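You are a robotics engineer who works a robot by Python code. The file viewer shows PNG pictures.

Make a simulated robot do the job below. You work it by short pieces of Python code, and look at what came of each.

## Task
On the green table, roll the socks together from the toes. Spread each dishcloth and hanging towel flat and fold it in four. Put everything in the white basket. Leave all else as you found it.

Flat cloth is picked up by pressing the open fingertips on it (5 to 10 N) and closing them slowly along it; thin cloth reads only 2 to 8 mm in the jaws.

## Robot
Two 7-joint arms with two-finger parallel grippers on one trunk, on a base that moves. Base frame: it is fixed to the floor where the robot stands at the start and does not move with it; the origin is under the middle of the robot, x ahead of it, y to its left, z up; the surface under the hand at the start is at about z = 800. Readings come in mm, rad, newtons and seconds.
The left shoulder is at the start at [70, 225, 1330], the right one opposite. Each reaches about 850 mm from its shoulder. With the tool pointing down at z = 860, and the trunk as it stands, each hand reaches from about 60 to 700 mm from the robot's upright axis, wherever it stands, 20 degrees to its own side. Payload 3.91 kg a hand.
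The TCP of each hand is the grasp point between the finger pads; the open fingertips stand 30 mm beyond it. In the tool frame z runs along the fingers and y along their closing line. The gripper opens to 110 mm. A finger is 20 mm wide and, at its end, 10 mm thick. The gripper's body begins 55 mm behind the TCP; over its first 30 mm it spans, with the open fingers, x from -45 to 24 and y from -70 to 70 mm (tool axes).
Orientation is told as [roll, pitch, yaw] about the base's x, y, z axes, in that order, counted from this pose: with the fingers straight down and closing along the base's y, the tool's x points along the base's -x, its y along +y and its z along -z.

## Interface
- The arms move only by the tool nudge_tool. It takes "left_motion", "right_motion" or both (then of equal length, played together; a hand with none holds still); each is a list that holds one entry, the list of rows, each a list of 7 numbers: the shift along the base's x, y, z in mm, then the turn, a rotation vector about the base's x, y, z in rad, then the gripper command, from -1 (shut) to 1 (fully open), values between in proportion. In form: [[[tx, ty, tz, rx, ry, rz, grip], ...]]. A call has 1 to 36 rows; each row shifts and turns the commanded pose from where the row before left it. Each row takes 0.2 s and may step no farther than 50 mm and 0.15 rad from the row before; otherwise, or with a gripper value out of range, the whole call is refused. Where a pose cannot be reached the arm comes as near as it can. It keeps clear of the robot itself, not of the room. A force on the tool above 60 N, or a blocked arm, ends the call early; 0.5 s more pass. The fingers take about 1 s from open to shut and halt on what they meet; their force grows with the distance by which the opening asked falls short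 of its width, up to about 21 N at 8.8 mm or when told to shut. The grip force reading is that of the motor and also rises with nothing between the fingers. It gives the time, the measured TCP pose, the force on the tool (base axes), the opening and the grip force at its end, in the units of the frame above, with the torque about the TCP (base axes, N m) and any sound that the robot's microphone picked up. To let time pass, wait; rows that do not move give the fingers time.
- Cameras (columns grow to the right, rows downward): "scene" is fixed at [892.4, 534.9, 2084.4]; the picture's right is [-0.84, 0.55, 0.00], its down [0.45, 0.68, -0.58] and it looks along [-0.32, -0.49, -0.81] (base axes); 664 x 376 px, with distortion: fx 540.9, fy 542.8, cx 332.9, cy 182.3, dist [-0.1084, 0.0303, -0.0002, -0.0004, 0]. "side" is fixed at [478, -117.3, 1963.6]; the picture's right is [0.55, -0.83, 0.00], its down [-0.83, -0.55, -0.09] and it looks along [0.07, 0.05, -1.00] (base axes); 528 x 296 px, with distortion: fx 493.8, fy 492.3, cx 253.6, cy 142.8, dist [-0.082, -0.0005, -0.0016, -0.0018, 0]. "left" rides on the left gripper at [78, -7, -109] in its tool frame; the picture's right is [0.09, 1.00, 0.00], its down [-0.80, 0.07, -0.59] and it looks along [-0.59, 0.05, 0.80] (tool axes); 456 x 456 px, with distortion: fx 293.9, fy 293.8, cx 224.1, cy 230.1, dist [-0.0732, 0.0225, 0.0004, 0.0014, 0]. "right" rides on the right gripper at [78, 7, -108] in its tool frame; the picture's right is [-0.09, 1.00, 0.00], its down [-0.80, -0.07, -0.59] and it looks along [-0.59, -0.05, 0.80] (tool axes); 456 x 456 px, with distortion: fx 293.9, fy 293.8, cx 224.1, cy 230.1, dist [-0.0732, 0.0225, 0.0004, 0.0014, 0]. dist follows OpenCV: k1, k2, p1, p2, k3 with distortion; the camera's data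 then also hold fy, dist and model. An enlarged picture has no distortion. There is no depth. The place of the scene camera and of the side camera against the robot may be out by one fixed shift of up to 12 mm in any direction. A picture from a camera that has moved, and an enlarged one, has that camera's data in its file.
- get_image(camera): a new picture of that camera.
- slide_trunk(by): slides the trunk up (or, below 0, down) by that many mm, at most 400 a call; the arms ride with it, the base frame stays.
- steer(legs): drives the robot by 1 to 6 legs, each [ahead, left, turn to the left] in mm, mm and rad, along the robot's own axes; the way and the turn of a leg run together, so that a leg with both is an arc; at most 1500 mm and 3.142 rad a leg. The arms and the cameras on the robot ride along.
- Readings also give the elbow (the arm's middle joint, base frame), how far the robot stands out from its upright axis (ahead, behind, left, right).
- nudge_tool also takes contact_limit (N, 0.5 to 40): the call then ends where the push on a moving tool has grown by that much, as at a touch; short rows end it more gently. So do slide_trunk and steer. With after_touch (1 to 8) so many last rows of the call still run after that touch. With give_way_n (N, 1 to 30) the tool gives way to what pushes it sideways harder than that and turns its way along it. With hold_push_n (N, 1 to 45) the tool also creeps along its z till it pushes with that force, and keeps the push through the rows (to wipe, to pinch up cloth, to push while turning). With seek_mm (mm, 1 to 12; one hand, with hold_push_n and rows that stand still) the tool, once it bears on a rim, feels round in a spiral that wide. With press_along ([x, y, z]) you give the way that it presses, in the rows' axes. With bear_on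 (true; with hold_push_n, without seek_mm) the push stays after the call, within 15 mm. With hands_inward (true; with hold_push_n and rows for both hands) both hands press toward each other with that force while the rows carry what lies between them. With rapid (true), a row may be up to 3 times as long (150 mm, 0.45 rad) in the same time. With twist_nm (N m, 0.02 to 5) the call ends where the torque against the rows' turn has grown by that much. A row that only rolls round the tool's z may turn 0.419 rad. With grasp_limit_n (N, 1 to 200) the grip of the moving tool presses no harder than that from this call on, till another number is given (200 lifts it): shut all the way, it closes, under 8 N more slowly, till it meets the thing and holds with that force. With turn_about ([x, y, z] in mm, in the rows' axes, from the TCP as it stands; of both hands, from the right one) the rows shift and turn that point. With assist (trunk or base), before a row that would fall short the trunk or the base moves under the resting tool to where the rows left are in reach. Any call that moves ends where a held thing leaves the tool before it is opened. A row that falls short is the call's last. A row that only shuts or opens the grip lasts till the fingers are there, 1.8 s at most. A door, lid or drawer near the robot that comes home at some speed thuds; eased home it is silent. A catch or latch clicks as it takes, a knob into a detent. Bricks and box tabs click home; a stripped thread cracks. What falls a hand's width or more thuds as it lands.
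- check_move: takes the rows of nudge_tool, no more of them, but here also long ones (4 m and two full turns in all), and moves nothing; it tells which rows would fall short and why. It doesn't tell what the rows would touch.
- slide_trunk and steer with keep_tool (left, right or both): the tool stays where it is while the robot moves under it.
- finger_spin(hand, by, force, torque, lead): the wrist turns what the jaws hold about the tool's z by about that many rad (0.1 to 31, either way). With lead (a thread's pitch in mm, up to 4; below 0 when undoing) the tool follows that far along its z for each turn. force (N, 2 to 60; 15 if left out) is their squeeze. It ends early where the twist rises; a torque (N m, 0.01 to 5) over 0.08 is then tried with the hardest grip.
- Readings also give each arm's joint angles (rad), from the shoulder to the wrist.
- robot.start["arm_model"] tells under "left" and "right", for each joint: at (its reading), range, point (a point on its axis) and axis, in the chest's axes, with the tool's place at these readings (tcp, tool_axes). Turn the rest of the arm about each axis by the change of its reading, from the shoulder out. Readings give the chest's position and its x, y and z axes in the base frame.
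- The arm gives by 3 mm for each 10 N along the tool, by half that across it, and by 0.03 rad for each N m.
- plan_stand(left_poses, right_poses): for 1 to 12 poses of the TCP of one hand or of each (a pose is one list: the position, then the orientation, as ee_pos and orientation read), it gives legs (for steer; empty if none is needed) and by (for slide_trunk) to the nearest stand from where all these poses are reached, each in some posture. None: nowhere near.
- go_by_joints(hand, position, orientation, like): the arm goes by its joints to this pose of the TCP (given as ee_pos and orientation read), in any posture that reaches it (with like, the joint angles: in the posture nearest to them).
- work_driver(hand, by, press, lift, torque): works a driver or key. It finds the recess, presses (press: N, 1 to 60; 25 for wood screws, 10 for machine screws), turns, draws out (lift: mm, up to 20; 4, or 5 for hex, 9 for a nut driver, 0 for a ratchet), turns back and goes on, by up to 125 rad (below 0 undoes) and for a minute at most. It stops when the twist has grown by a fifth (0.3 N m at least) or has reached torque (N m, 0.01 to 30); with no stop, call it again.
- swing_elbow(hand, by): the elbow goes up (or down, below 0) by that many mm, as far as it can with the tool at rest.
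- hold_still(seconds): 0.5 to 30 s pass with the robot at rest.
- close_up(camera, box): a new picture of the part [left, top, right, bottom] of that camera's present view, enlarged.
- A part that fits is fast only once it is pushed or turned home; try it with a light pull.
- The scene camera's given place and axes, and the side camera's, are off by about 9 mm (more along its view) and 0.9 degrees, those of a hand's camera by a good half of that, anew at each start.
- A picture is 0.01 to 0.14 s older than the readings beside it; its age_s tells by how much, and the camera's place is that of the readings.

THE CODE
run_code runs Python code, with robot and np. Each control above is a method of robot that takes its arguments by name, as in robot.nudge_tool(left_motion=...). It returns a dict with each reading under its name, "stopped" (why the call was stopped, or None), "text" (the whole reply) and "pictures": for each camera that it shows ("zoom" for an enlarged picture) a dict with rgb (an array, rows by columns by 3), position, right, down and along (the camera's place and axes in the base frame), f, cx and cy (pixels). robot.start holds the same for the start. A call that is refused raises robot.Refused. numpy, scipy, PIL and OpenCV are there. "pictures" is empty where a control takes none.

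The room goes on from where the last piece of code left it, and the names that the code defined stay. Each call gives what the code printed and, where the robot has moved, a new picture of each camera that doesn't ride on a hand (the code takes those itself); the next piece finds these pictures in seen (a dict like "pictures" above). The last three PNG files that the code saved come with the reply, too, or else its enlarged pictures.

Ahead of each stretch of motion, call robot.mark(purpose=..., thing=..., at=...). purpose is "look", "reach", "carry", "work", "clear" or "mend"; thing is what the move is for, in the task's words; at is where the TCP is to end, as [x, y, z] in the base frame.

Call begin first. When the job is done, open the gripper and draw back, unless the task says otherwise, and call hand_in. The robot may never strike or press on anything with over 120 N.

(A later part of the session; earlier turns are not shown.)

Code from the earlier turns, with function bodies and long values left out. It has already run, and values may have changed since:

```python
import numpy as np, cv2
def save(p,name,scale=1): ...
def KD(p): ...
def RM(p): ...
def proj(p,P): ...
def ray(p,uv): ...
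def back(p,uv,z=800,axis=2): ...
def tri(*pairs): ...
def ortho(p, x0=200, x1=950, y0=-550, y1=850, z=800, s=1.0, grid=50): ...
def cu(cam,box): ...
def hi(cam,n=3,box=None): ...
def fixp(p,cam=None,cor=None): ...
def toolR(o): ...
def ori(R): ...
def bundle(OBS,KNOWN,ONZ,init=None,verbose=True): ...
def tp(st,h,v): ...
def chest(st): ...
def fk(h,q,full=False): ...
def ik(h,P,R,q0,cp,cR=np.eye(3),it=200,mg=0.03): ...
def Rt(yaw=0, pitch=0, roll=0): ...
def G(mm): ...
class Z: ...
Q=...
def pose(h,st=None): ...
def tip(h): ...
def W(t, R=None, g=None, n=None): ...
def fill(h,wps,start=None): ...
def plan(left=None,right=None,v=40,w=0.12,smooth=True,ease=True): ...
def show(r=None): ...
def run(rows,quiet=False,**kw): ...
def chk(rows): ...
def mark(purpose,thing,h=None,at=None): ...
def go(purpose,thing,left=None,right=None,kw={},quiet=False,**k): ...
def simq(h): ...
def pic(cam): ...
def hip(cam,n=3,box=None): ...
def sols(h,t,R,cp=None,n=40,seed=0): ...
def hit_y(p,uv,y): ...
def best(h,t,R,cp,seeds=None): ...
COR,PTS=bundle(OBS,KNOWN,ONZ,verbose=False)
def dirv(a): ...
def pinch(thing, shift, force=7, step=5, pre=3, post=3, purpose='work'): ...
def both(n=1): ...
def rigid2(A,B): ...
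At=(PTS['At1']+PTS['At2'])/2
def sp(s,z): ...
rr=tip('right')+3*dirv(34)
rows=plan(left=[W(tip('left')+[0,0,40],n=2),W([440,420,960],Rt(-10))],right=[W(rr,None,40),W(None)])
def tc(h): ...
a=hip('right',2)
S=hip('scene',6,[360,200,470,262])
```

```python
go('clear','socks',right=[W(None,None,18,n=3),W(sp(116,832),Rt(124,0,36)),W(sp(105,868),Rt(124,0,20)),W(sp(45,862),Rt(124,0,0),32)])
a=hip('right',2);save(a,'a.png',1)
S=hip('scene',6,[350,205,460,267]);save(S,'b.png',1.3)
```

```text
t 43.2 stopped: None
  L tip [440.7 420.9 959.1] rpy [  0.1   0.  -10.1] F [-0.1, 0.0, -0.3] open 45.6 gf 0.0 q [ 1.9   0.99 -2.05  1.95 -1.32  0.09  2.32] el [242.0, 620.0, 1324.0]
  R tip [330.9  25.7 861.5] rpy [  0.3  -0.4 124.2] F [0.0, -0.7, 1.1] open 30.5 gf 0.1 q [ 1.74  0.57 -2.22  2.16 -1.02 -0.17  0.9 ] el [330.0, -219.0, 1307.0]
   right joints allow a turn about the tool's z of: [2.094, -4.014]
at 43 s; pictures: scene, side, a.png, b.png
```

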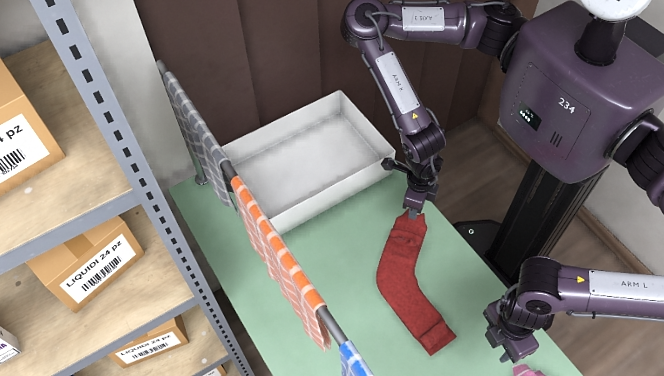

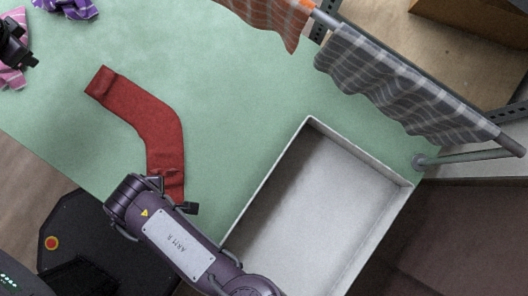

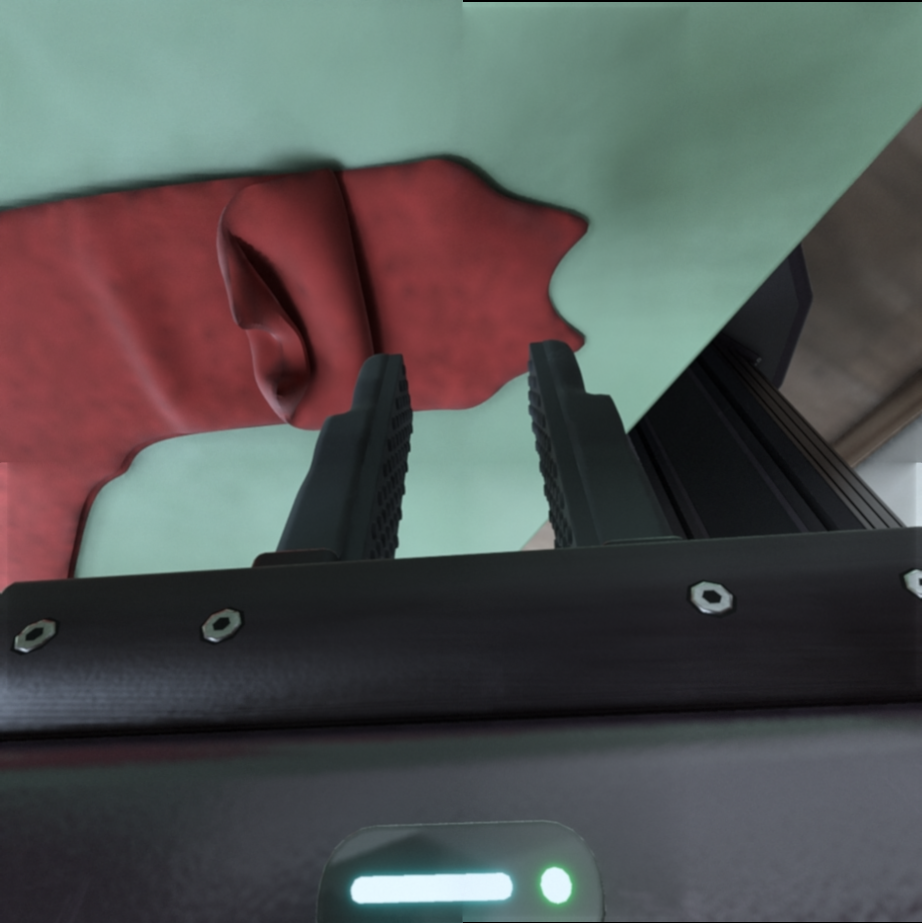

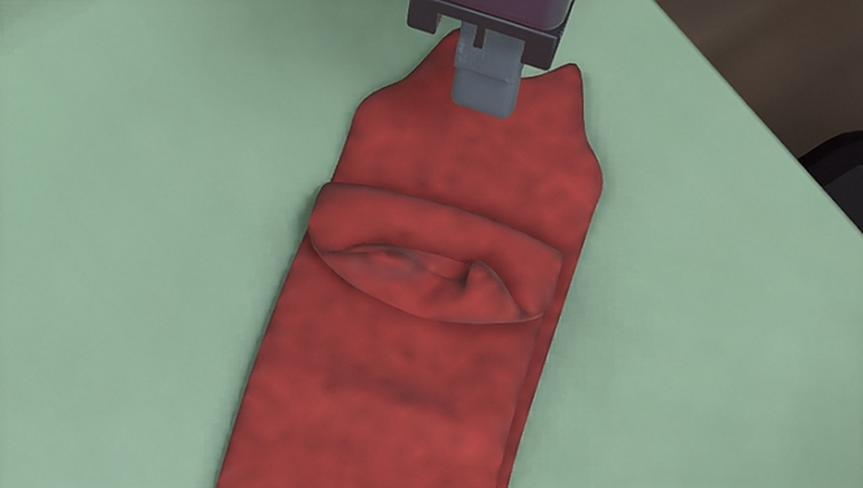

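```python
def lortho(p,c,ang,w=200,h=130,z=806,s=4.5):
    # picture right = direction ang, centred on c; grid of 10 mm
    d=dirv(ang);n=dirv(ang+90)
    u=(np.arange(int(w*s))/s-w/2);v=(h/2-np.arange(int(h*s))/s)
    P=np.array([c[0],c[1],z])+u[None,:,None]*d+v[:,None,None]*n
    uv=proj(p,P).astype(np.float32)
    im=cv2.remap(np.ascontiguousarray(p['rgb']),uv[...,0],uv[...,1],cv2.INTER_CUBIC);ov=im.copy()
    for k in range(-int(w/20)*10,int(w/2)+1,10):
        x=int((k+w/2)*s);cv2.line(ov,(x,0),(x,im.shape[0]),(255,255,0) if k%50==0 else (255,255,255),1)
    for k in range(-int(h/20)*10,int(h/2)+1,10):
        y=int((h/2-k)*s);cv2.line(ov,(0,y),(im.shape[1],y),(255,255,0) if k%50==0 else (255,255,255),1)
    im=cv2.addWeighted(ov,.18,im,.82,0)
    for k in range(-int(w/40)*20,int(w/2)+1,20): cv2.putText(im,str(k),(int((k+w/2)*s)-8,12),0,.4,(0,0,255),1,cv2.LINE_AA)
    for k in range(-int(h/40)*20,int(h/2)+1,20): cv2.putText(im,str(k),(2,int((h/2-k)*s)+4),0,.4,(0,0,255),1,cv2.LINE_AA)
    return im
save(lortho(fixp(a),sp(100,0),34),'c.png')
go('reach','socks',right=[W(sp(33,805),Rt(124),32,n=4)])
pinch('socks',{'right':13*dirv(34)},force=8,post=5,step=4.5)
a=hip('right',3,[110,40,350,290]);save(a,'a.png',1.)
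```

```text
t 44.6 stopped: None
  L tip [440.9 420.7 959.5] rpy [  0.1  -0.1 -10.1] F [1.1, -0.2, 0.7] open 45.6 gf 0.2 q [ 1.9   0.99 -2.05  1.95 -1.32  0.09  2.32] el [242.0, 620.0, 1324.0]
  R tip [319.8  18.9 805.1] rpy [2.000e-01 1.000e-01 1.242e+02] F [-0.5, -0.5, -0.9] open 30.5 gf 0.1 q [ 1.54  0.58 -2.21  2.07 -0.98 -0.32  0.8 ] el [328.0, -224.0, 1254.0]
   right joints allow a turn about the tool's z of: [2.269, -3.84]
t 47.7 stopped: None
  L tip [440.2 420.9 959.3] rpy [  0.1  -0.1 -10.1] F [1.7, -0.1, 0.6] open 45.6 gf 0.0 q [ 1.9   0.99 -2.05  1.94 -1.32  0.09  2.32] el [243.0, 620.0, 1324.0]
  R tip [329.7  26.2 802. ] rpy [-1.000e-01  2.000e-01  1.242e+02] F [-1.9, -0.8, 6.1] open 3.0 gf 3.8 q [ 1.52  0.56 -2.2   2.02 -0.98 -0.31  0.79] el [332.0, -217.0, 1251.0]
   right joints allow a turn about the tool's z of: [2.269, -3.84]
at 48 s; pictures: scene, side, c.png, a.png
```

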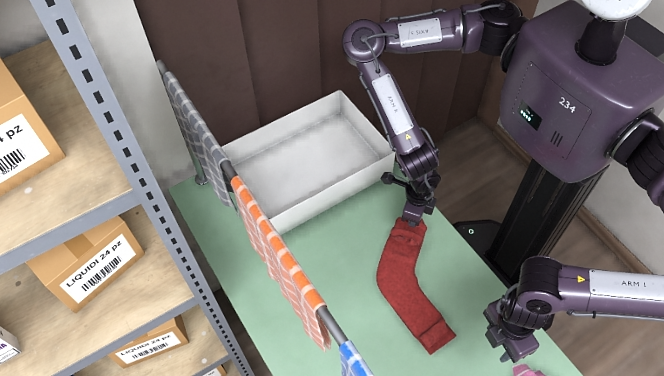

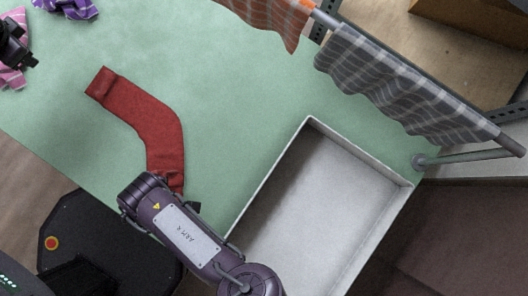

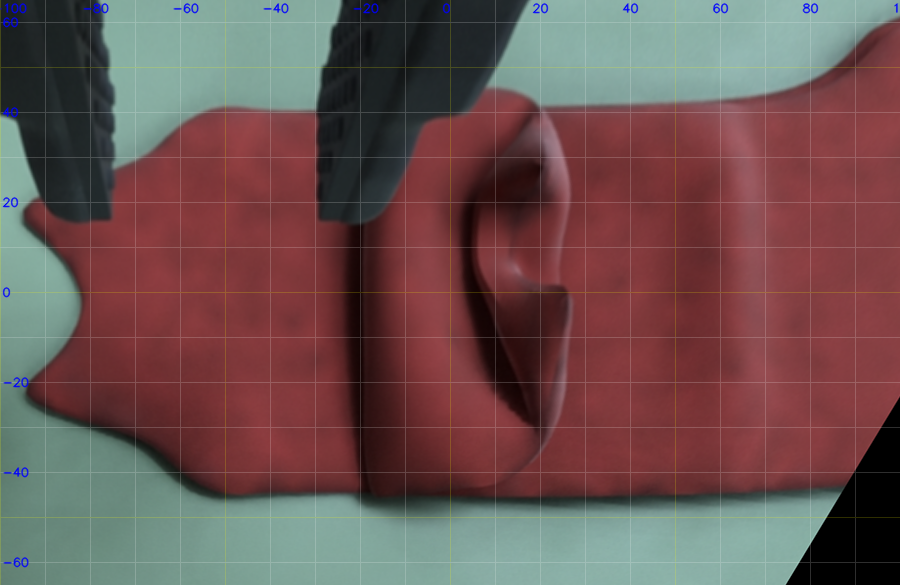

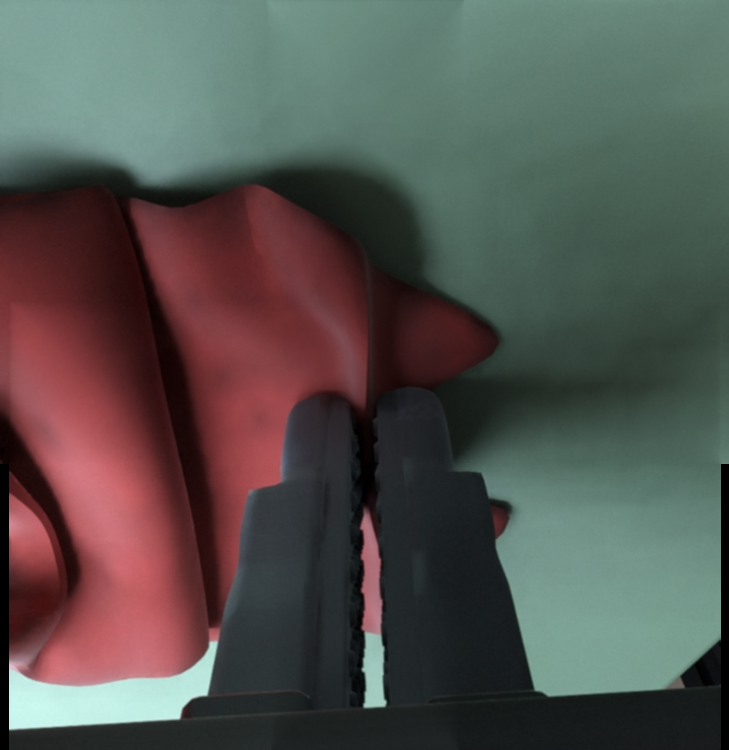

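```python
go('work','socks',right=[W(sp(54,824),Rt(124,0,8)),W(sp(80,838),Rt(124,0,22)),W(sp(106,828),Rt(124,0,36))])
a=hip('right',3,[110,40,350,290]);save(a,'a.png',1.)
S=hip('scene',6,[350,205,460,267]);save(S,'b.png',1.3)
```

```text
t 49.6 stopped: None
  L tip [440.5 421.1 959.2] rpy [  0.1   0.  -10.1] F [0.3, 0.5, 1.1] open 45.6 gf 0.2 q [ 1.89  0.99 -2.04  1.95 -1.33  0.08  2.32] el [243.0, 620.0, 1323.0]
  R tip [381.2  61.3 825.6] rpy [ 36.1   0.  123.9] F [0.7, -0.7, 1.2] open 2.7 gf 4.1 q [ 1.54 -0.14 -2.39  1.12 -1.36  0.69  0.54] el [364.0, -15.0, 1251.0]
   right joints allow a turn about the tool's z of: [2.443, -3.665]
at 50 s; pictures: scene, side, a.png, b.png
```

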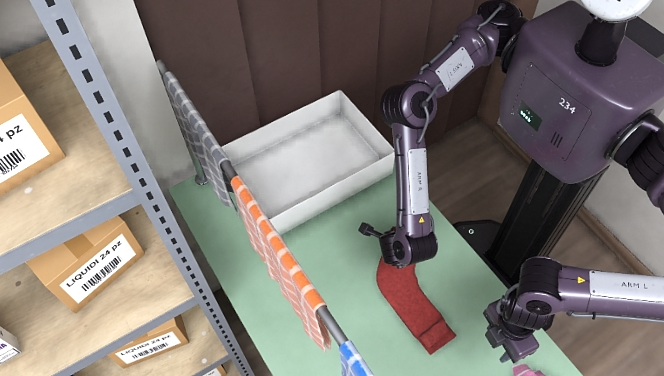

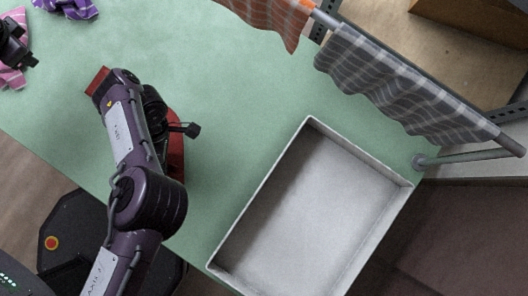

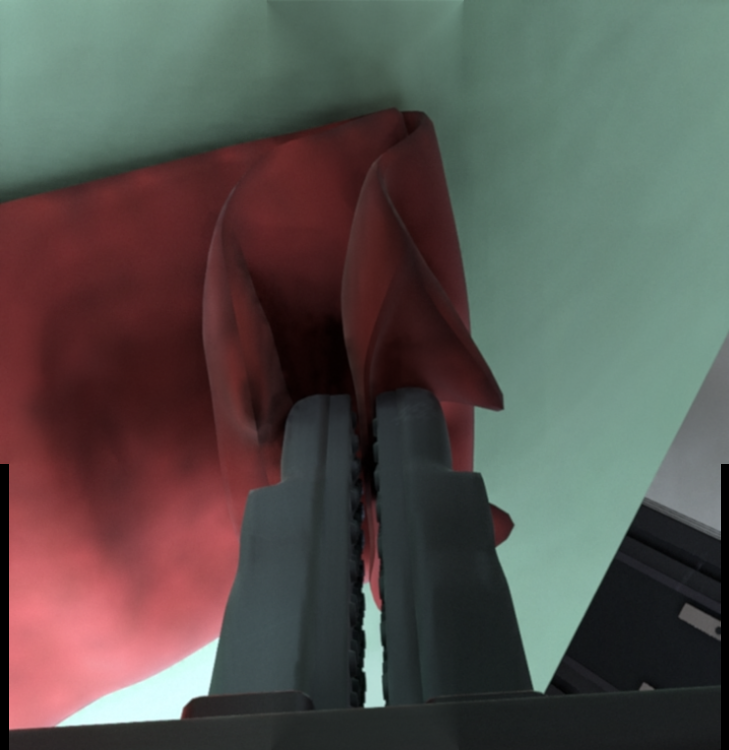

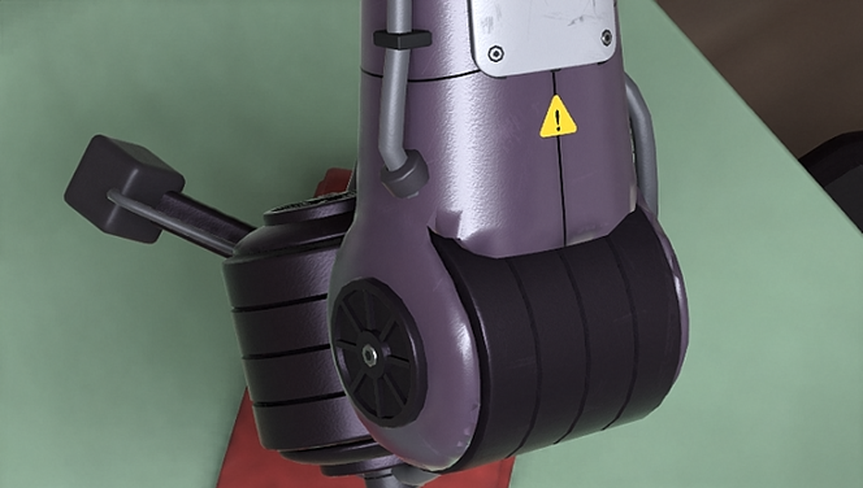

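```python
go('clear','socks',right=[W(sp(108,828),None,16,n=3),W(sp(126,838),Rt(124,0,30)),W(sp(120,866),Rt(124,0,15),40),W(sp(98,862),Rt(124,0,0),56)])
a=hip('right',2);save(a,'a.png',1)
S=hip('scene',6,[350,210,460,272]);save(S,'b.png',1.3)
save(np.vstack([lortho(a,sp(100,0),34,z=812),lortho(S,sp(100,0),34,z=812)]),'c.png')
```

```text
t 52.4 stopped: None
  L tip [440.7 421.1 959.1] rpy [  0.1   0.  -10.1] F [-0.5, 0.9, 1.0] open 45.6 gf 0.1 q [ 1.89  1.   -2.04  1.94 -1.32  0.09  2.32] el [242.0, 620.0, 1323.0]
  R tip [374.3  55.6 861.8] rpy [ -0.2   0.2 123.9] F [0.2, 1.4, -0.6] open 55.9 gf 0.1 q [ 1.74  0.44 -2.19  2.   -1.01 -0.08  0.9 ] el [346.0, -185.0, 1311.0]
   right joints allow a turn about the tool's z of: [2.269, -4.014]
at 52 s; pictures: scene, side, a.png, b.png, c.png
```

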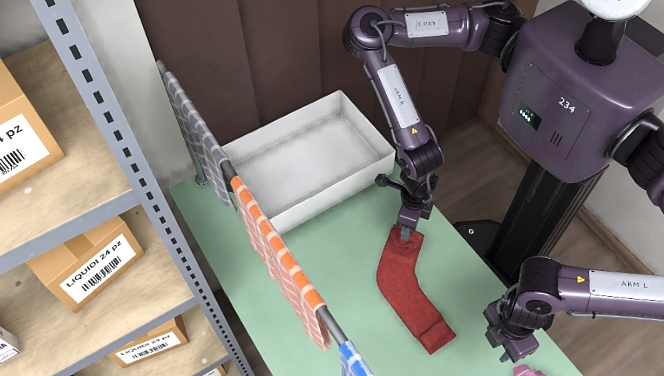

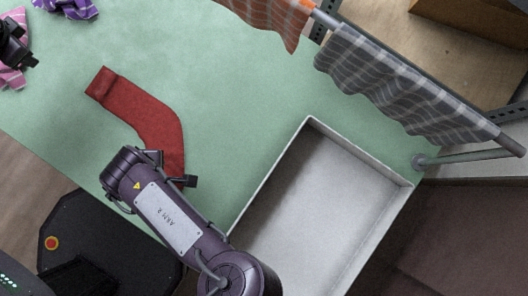

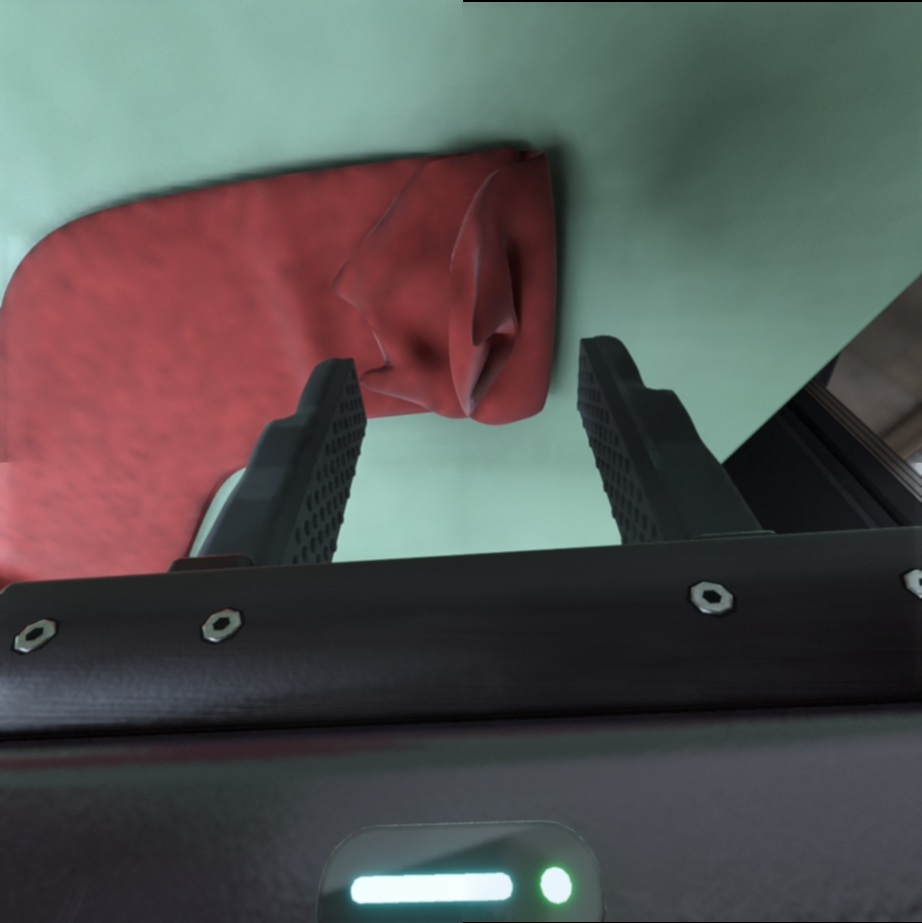

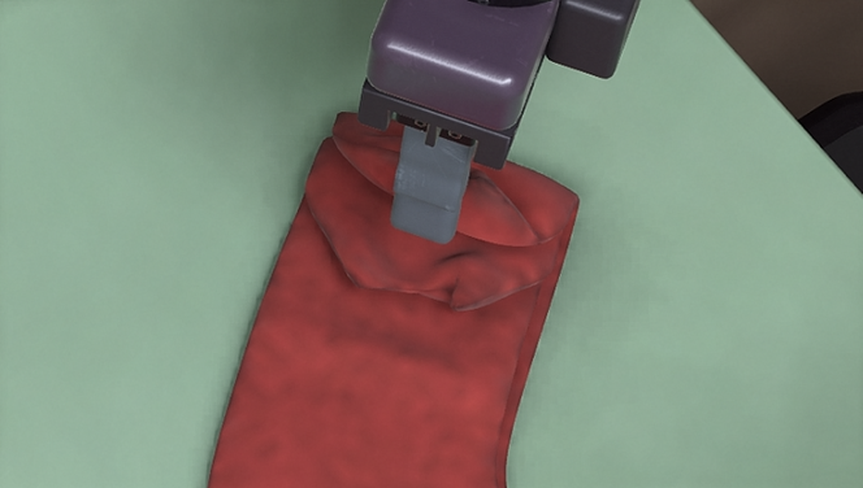

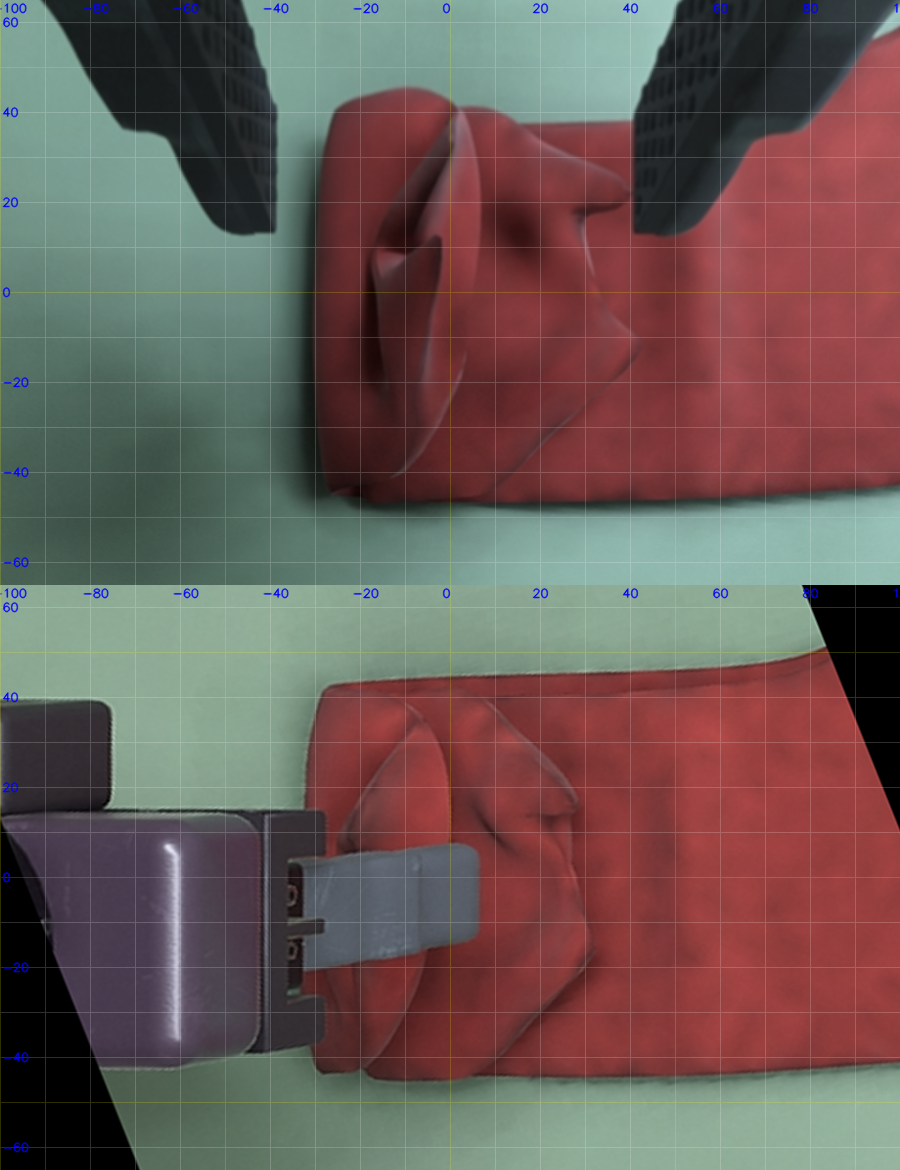

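```python
def nvec(ang,lean):  # from rear pad to front pad; lean<0: wrist behind
    return dirv(ang)*np.cos(np.radians(lean))+np.array([0,0,-np.sin(np.radians(lean))])
def Tf(Pf,ang,lean,w): return np.array(Pf)-w/2*nvec(ang,lean)
def Tr(Pr,ang,lean,w): return np.array(Pr)+w/2*nvec(ang,lean)
def RR(ang,lean): return Rt(ang+90,0,lean)
Pf=sp(100,815)
rows=plan(right=[W(Tf(sp(101,835),34,-14,42),RR(34,-14),42,n=3),W(Tf(Pf,34,-17,38),RR(34,-17),38,n=3),W(None,n=1)]);chk(rows)
mark('reach','socks');run(rows)
a=hip('right',3,[110,40,350,290]);save(a,'a.png',1.)
rows=plan(right=[W(Tf(Pf,34,-21,26),RR(34,-21),23,n=3),W(Tf(Pf,34,-28,16),RR(34,-28),12,n=3),W(Tf(Pf,34,-32,10),RR(34,-32),0,n=2),W(None,n=3)],ease=False,smooth=False)
mark('work','socks');run(rows)
a=hip('right',3,[110,40,350,290]);save(a,'b.png',1.)
S=hip('scene',6,[350,210,460,272]);save(S,'c.png',1.3)
```

```text
8 rows: every row is in reach
t 54.5 stopped: None
  L tip [440.6 420.7 959.1] rpy [  0.1   0.  -10.1] F [0.1, 0.1, 0.3] open 45.6 gf 0.1 q [ 1.89  0.99 -2.04  1.94 -1.32  0.08  2.32] el [243.0, 620.0, 1323.0]
  R tip [360.8  47.2 809.7] rpy [-16.8  -0.2 124. ] F [-0.9, -0.8, 0.2] open 39.7 gf 0.1 q [ 1.46  0.73 -2.19  2.11 -0.72 -0.58  0.56] el [302.0, -259.0, 1238.0]
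   right joints allow a turn about the tool's z of: [2.618, -3.665]
t 56.8 stopped: None
  L tip [440.6 420.4 959.4] rpy [  0.1   0.  -10.1] F [1.0, -0.1, 1.6] open 45.6 gf 0.0 q [ 1.89  0.99 -2.04  1.94 -1.33  0.09  2.32] el [243.0, 620.0, 1322.0]
  R tip [372.   54.8 812.6] rpy [-31.8   0.2 123.9] F [0.3, -1.2, -0.4] open 7.8 gf 2.9 q [ 1.27  0.94 -2.19  2.17 -0.19 -0.76  0.03] el [249.0, -304.0, 1206.0]
   right joints allow a turn about the tool's z of: [3.316, -3.316]
at 57 s; pictures: scene, side, a.png, b.png, c.png
```

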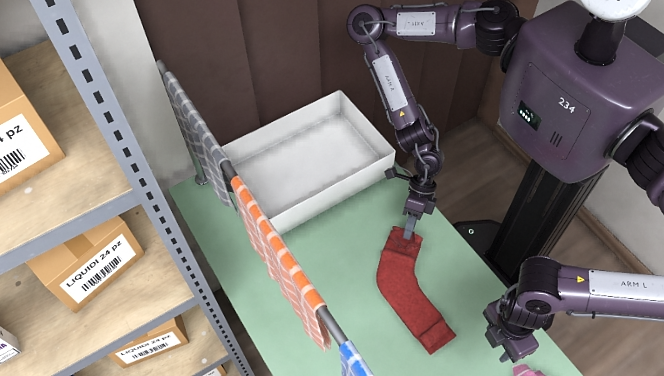

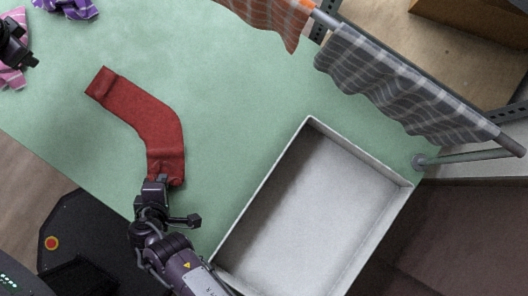

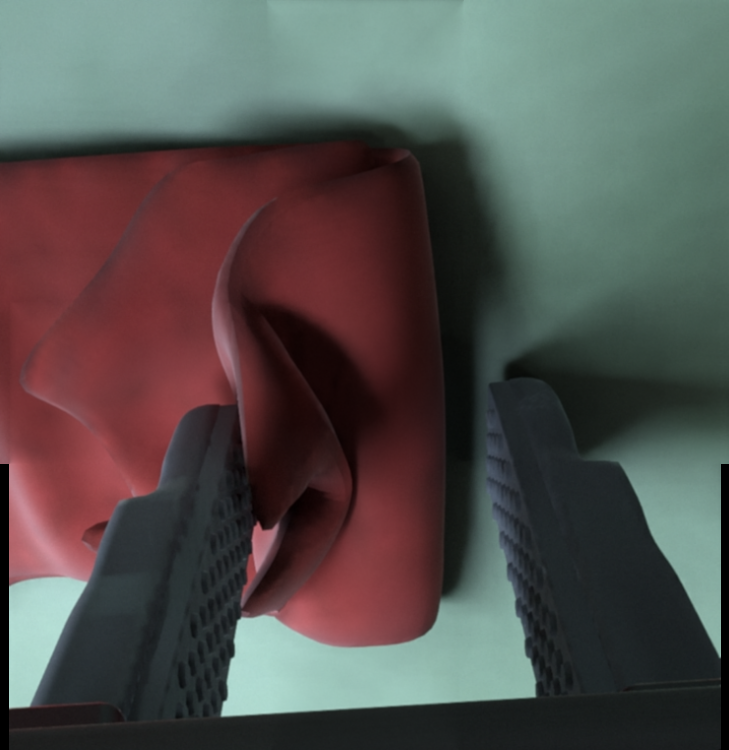

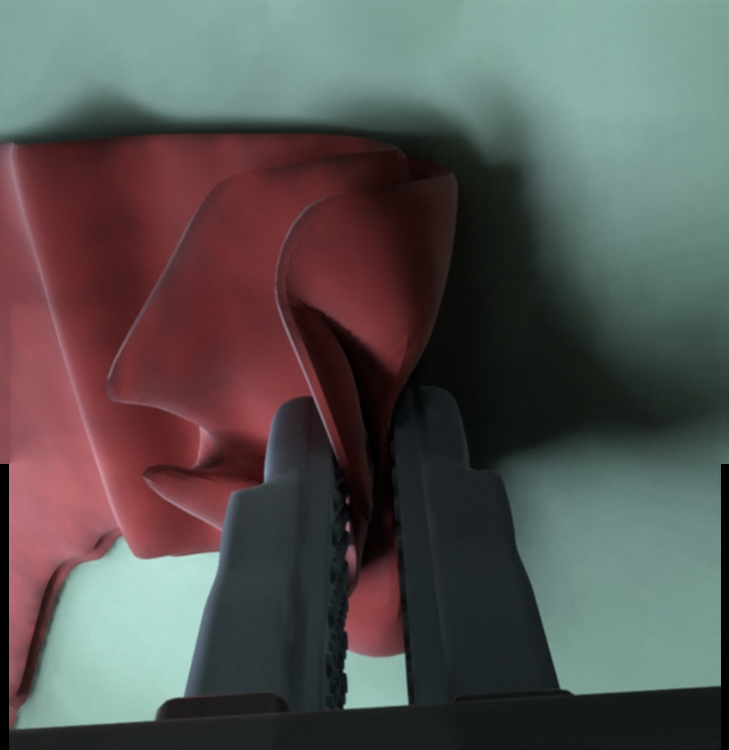

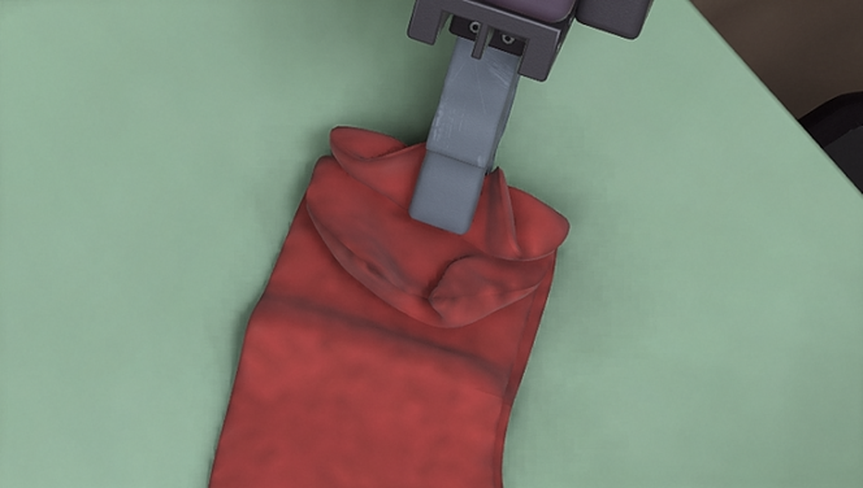

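```python
go('work','socks',right=[W(sp(88,832),RR(34,-14)),W(sp(96,843),RR(34,8))])
a=hip('right',3,[110,40,350,290]);save(a,'a.png',1.)
S=hip('scene',6,[350,210,460,272]);save(S,'b.png',1.3)
```

```text
t 58.8 stopped: None
  L tip [440.3 420.9 958.9] rpy [  0.1   0.  -10.1] F [1.7, -0.7, 2.0] open 45.6 gf 0.1 q [ 1.88  0.99 -2.04  1.94 -1.32  0.08  2.32] el [243.0, 620.0, 1325.0]
  R tip [372.7  55.2 842.5] rpy [  8.   -0.2 124. ] F [0.2, 1.0, 0.5] open 7.3 gf 2.4 q [ 1.48  0.44 -1.95  1.8  -1.28 -0.08  0.76] el [348.0, -182.0, 1245.0]
   right joints allow a turn about the tool's z of: [2.269, -4.014]
at 59 s; pictures: scene, side, a.png, b.png
```

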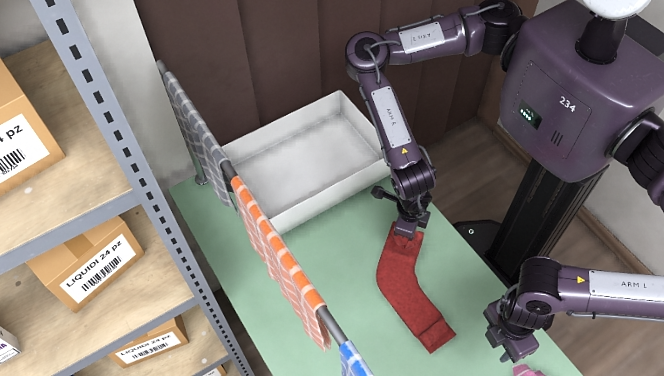

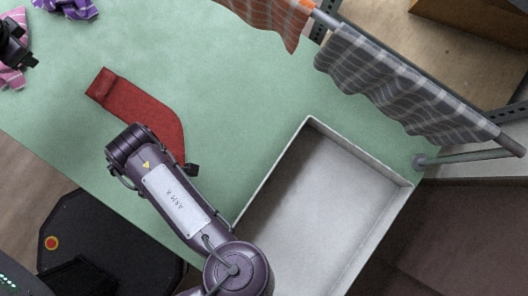

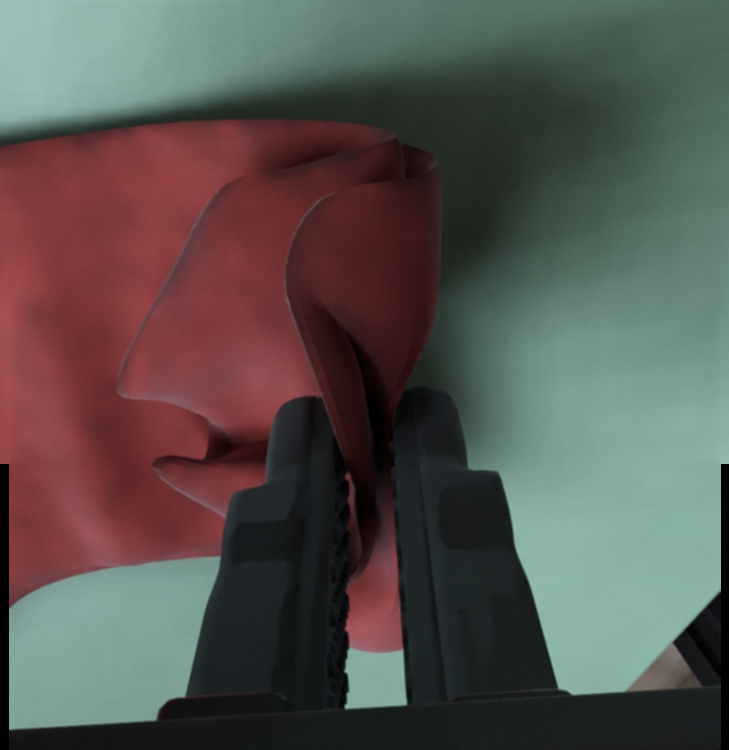

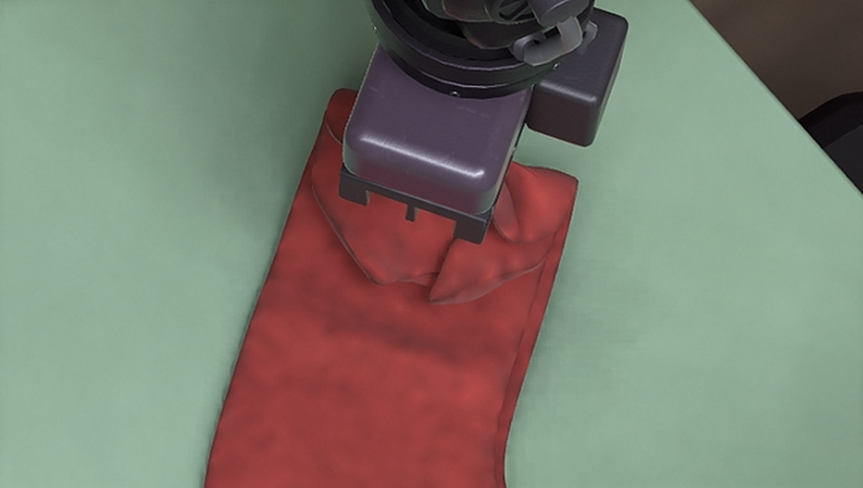

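```python
go('work','socks',right=[W(sp(118,844),RR(34,24)),W(sp(138,828),RR(34,35))])
a=hip('right',3,[110,40,350,290]);save(a,'a.png',1.)
```

```text
t 61.0 stopped: None
  L tip [440.5 421.1 959.1] rpy [  0.1   0.  -10.1] F [2.6, -0.6, 3.1] open 45.6 gf 0.0 q [ 1.9   1.   -2.03  1.95 -1.34  0.09  2.32] el [242.0, 620.0, 1319.0]
  R tip [407.4  78.7 828.2] rpy [ 3.45e+01 -1.00e-01  1.24e+02] F [0.8, 1.7, 3.0] open 5.1 gf 20.9 q [ 1.51 -0.21 -2.38  0.96 -1.43  0.71  0.43] el [359.0, 4.0, 1238.0]
   right joints allow a turn about the tool's z of: [2.618, -3.491]
at 61 s; pictures: scene, side, a.png
```

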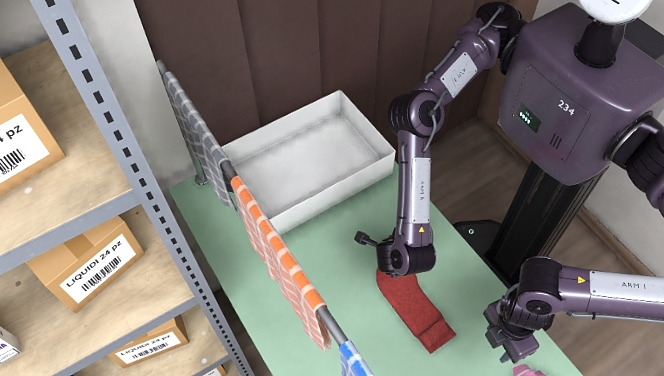

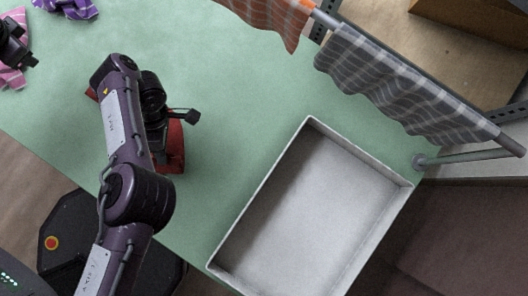

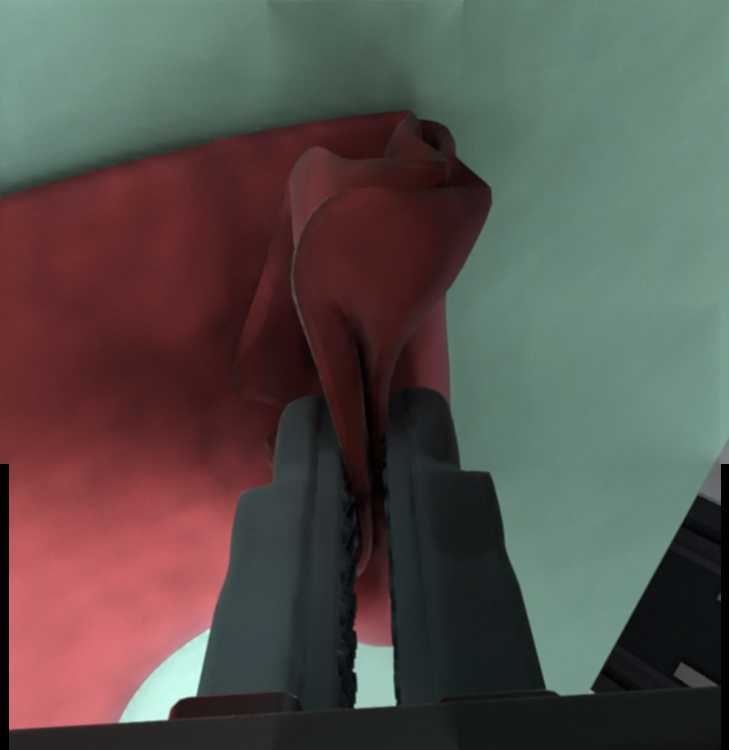

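```python
go('clear','socks',right=[W(sp(142,828),None,18,n=3),W(sp(162,832),RR(34,28),n=2),W(sp(160,868),RR(34,12),45),W(sp(135,866),RR(34,0),60)])
a=hip('right',2);save(a,'a.png',1)
S=hip('scene',6,[340,222,450,284]);save(S,'b.png',1.3)
save(np.vstack([lortho(a,sp(150,0),34,z=815),lortho(S,sp(150,0),34,z=815)]),'c.png')
```

```text
t 64.2 stopped: None
  L tip [440.5 421.1 959.1] rpy [  0.1   0.  -10.1] F [2.0, 0.8, 0.3] open 45.6 gf 0.0 q [ 1.9   1.   -2.03  1.95 -1.34  0.09  2.32] el [241.0, 621.0, 1319.0]
  R tip [404.5  76.2 865.4] rpy [  0.5   0.3 123.9] F [-0.2, 0.1, 3.2] open 59.7 gf 0.1 q [ 1.74  0.36 -2.15  1.87 -1.04  0.01  0.87] el [354.0, -163.0, 1309.0]
   right joints allow a turn about the tool's z of: [2.269, -4.014]
at 64 s; pictures: scene, side, a.png, b.png, c.png
```

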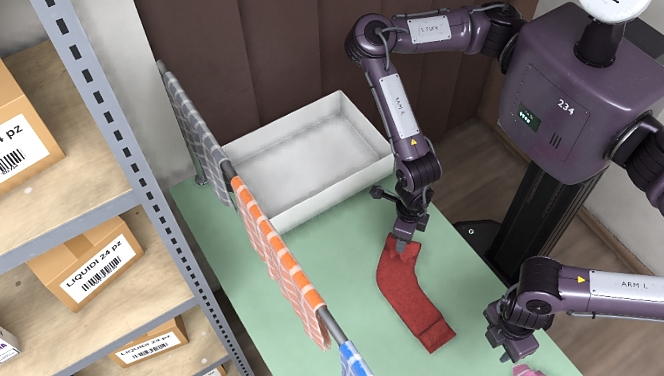

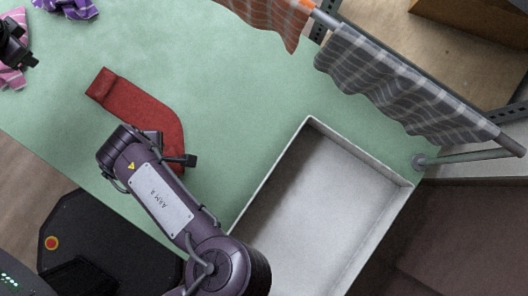

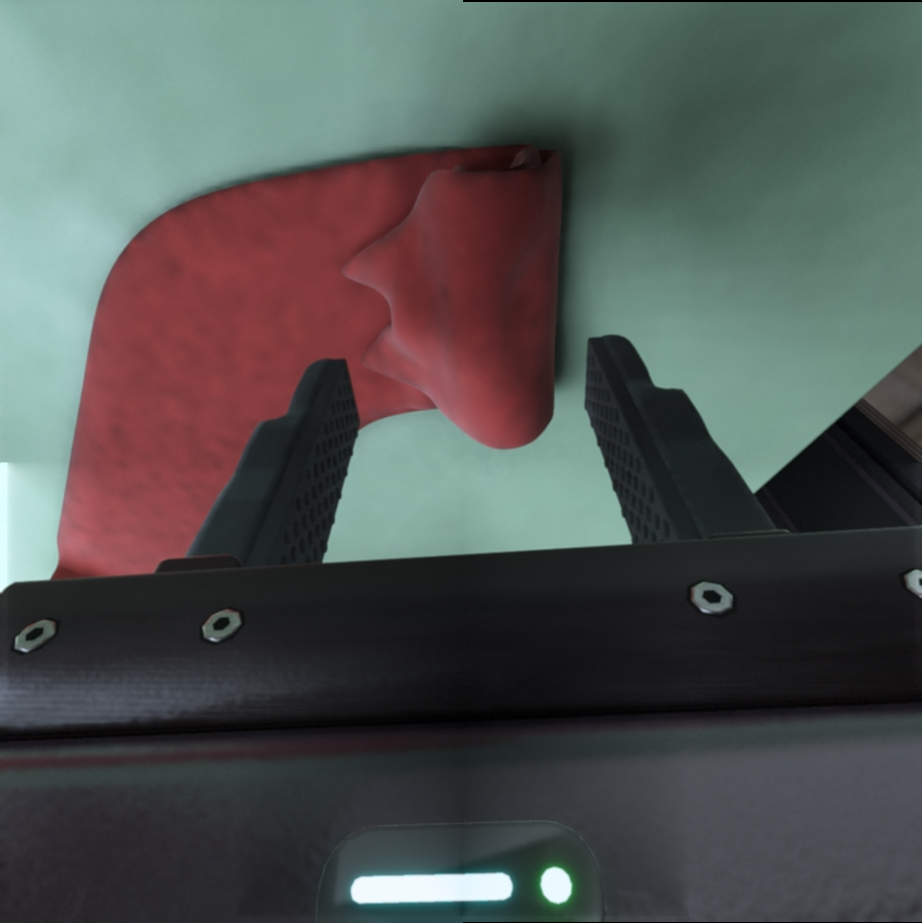

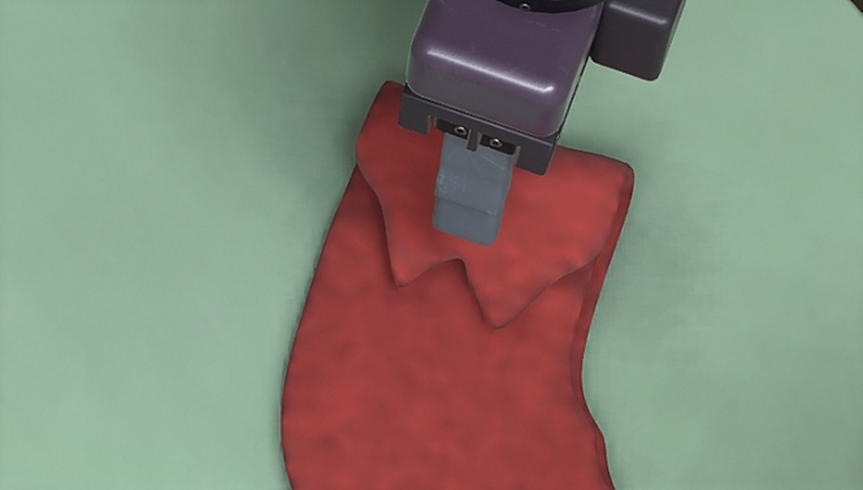

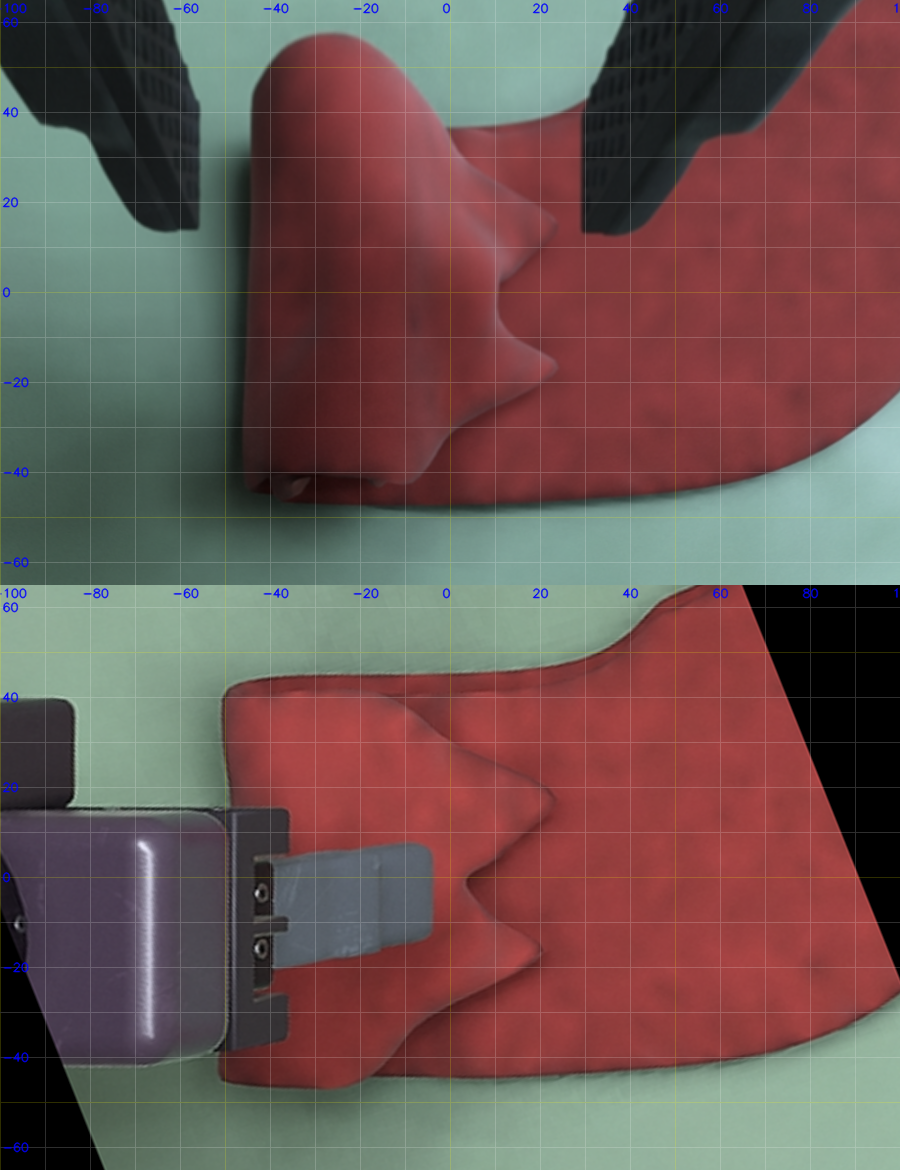

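```python
cp,cR=chest(Q.st)
def leanrange(h,pos,ang,flip=False,cp=cp):
    out=[]
    f=(lambda l:Rt(ang+90,0,l)) if not flip else (lambda l:Rt(ang-90,0,-l))
    q0,e=best(h,pos,f(0),cp)
    if e>2: return None
    for sg in (-1,1):
        q=q0;l=0
        while abs(l)<75:
            R=f(l+sg*5);q2,e=ik(h,np.array(pos)-30*R[:,2],R,q,cp,it=80)
            if e>2: break
            q=q2;l+=sg*5
        out.append(l)
    return out,round(q0[6],1)
for pos,ang in (([400,75,825],34),([440,105,825],50),([470,150,825],75),([480,220,825],90),([480,290,825],90),([400,100,825],90),([400,170,825],90)):
    print(pos,ang,'R',leanrange('right',pos,ang),'L',leanrange('left',pos,ang,True))
```

```text
[400, 75, 825] 34 R ([-75, 35], np.float64(0.6)) L ([-25, 70], np.float64(1.9))
[440, 105, 825] 50 R ([-75, 30], np.float64(0.3)) L ([-25, 75], np.float64(2.1))
[470, 150, 825] 75 R ([-75, 20], np.float64(-0.2)) L ([-25, 75], np.float64(2.4))
[480, 220, 825] 90 R ([-75, 10], np.float64(-0.5)) L ([-30, 75], np.float64(2.6))
[480, 290, 825] 90 R ([-75, 0], np.float64(-0.6)) L ([-40, 75], np.float64(2.5))
[400, 100, 825] 90 R ([-75, 35], np.float64(-0.3)) L ([-10, 20], np.float64(-3.0))
[400, 170, 825] 90 R ([-75, 25], np.float64(-0.2)) L ([-20, 5], np.float64(-3.0))
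at 64 s; pictures: none, as the robot has not moved
```

```python
def RL_(ang,lean): return Rt(ang-90,0,-lean)
T0=Tr(sp(97,804.5),34,-17,50)
rows=plan(left=[W([430,330,950],Rt(-25),50),W(T0+[10,70,110],RL_(42,-6),50),W(T0+[-7,-5,38],RL_(34,-17),50)],
          right=[W([385,20,930],Rt(115),60),W([370,-150,1010],Rt(95)),W([370,-200,1020],Rt(90))]);chk(rows);simq('right');simq('left')
mark('reach','socks','left');run(rows)
a=hip('left',2);save(a,'a.png',1)
save(lortho(a,sp(150,0),34,z=815),'c.png')
```

```text
11 rows: every row is in reach
right q [ 2.55  1.27 -2.54  2.13 -1.44  0.21  0.74] err 8.3 elbow [ 139. -353. 1344.] wrist [ 377. -195. 1236.]
left q [ 1.61 -0.34 -2.08  1.45 -1.28 -0.1   2.4 ] err 0.0 elbow [ 347.  263. 1271.] wrist [ 333.   28. 1060.]
t 67.0 stopped: None
  L tip [386.2  61.7 850.2] rpy [ 16.7  -0.3 -56. ] F [0.5, 0.2, 2.2] open 49.7 gf 0.0 q [ 1.65 -0.35 -2.1   1.48 -1.24 -0.08  2.44] el [346.0, 260.0, 1281.0]
  R tip [ 372.9 -200.1 1019. ] rpy [-0.2 -0.2 90.4] F [-0.9, 0.2, 1.4] open 59.7 gf 0.1 q [ 2.62  1.3  -2.57  2.15 -1.46  0.21  0.73] el [130.0, -358.0, 1339.0]
   left joints allow a turn about the tool's z of: [0.175, -0.698] | right joints allow a turn about the tool's z of: [0.0, 0.0]
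at 67 s; pictures: scene, side, a.png, c.png
```

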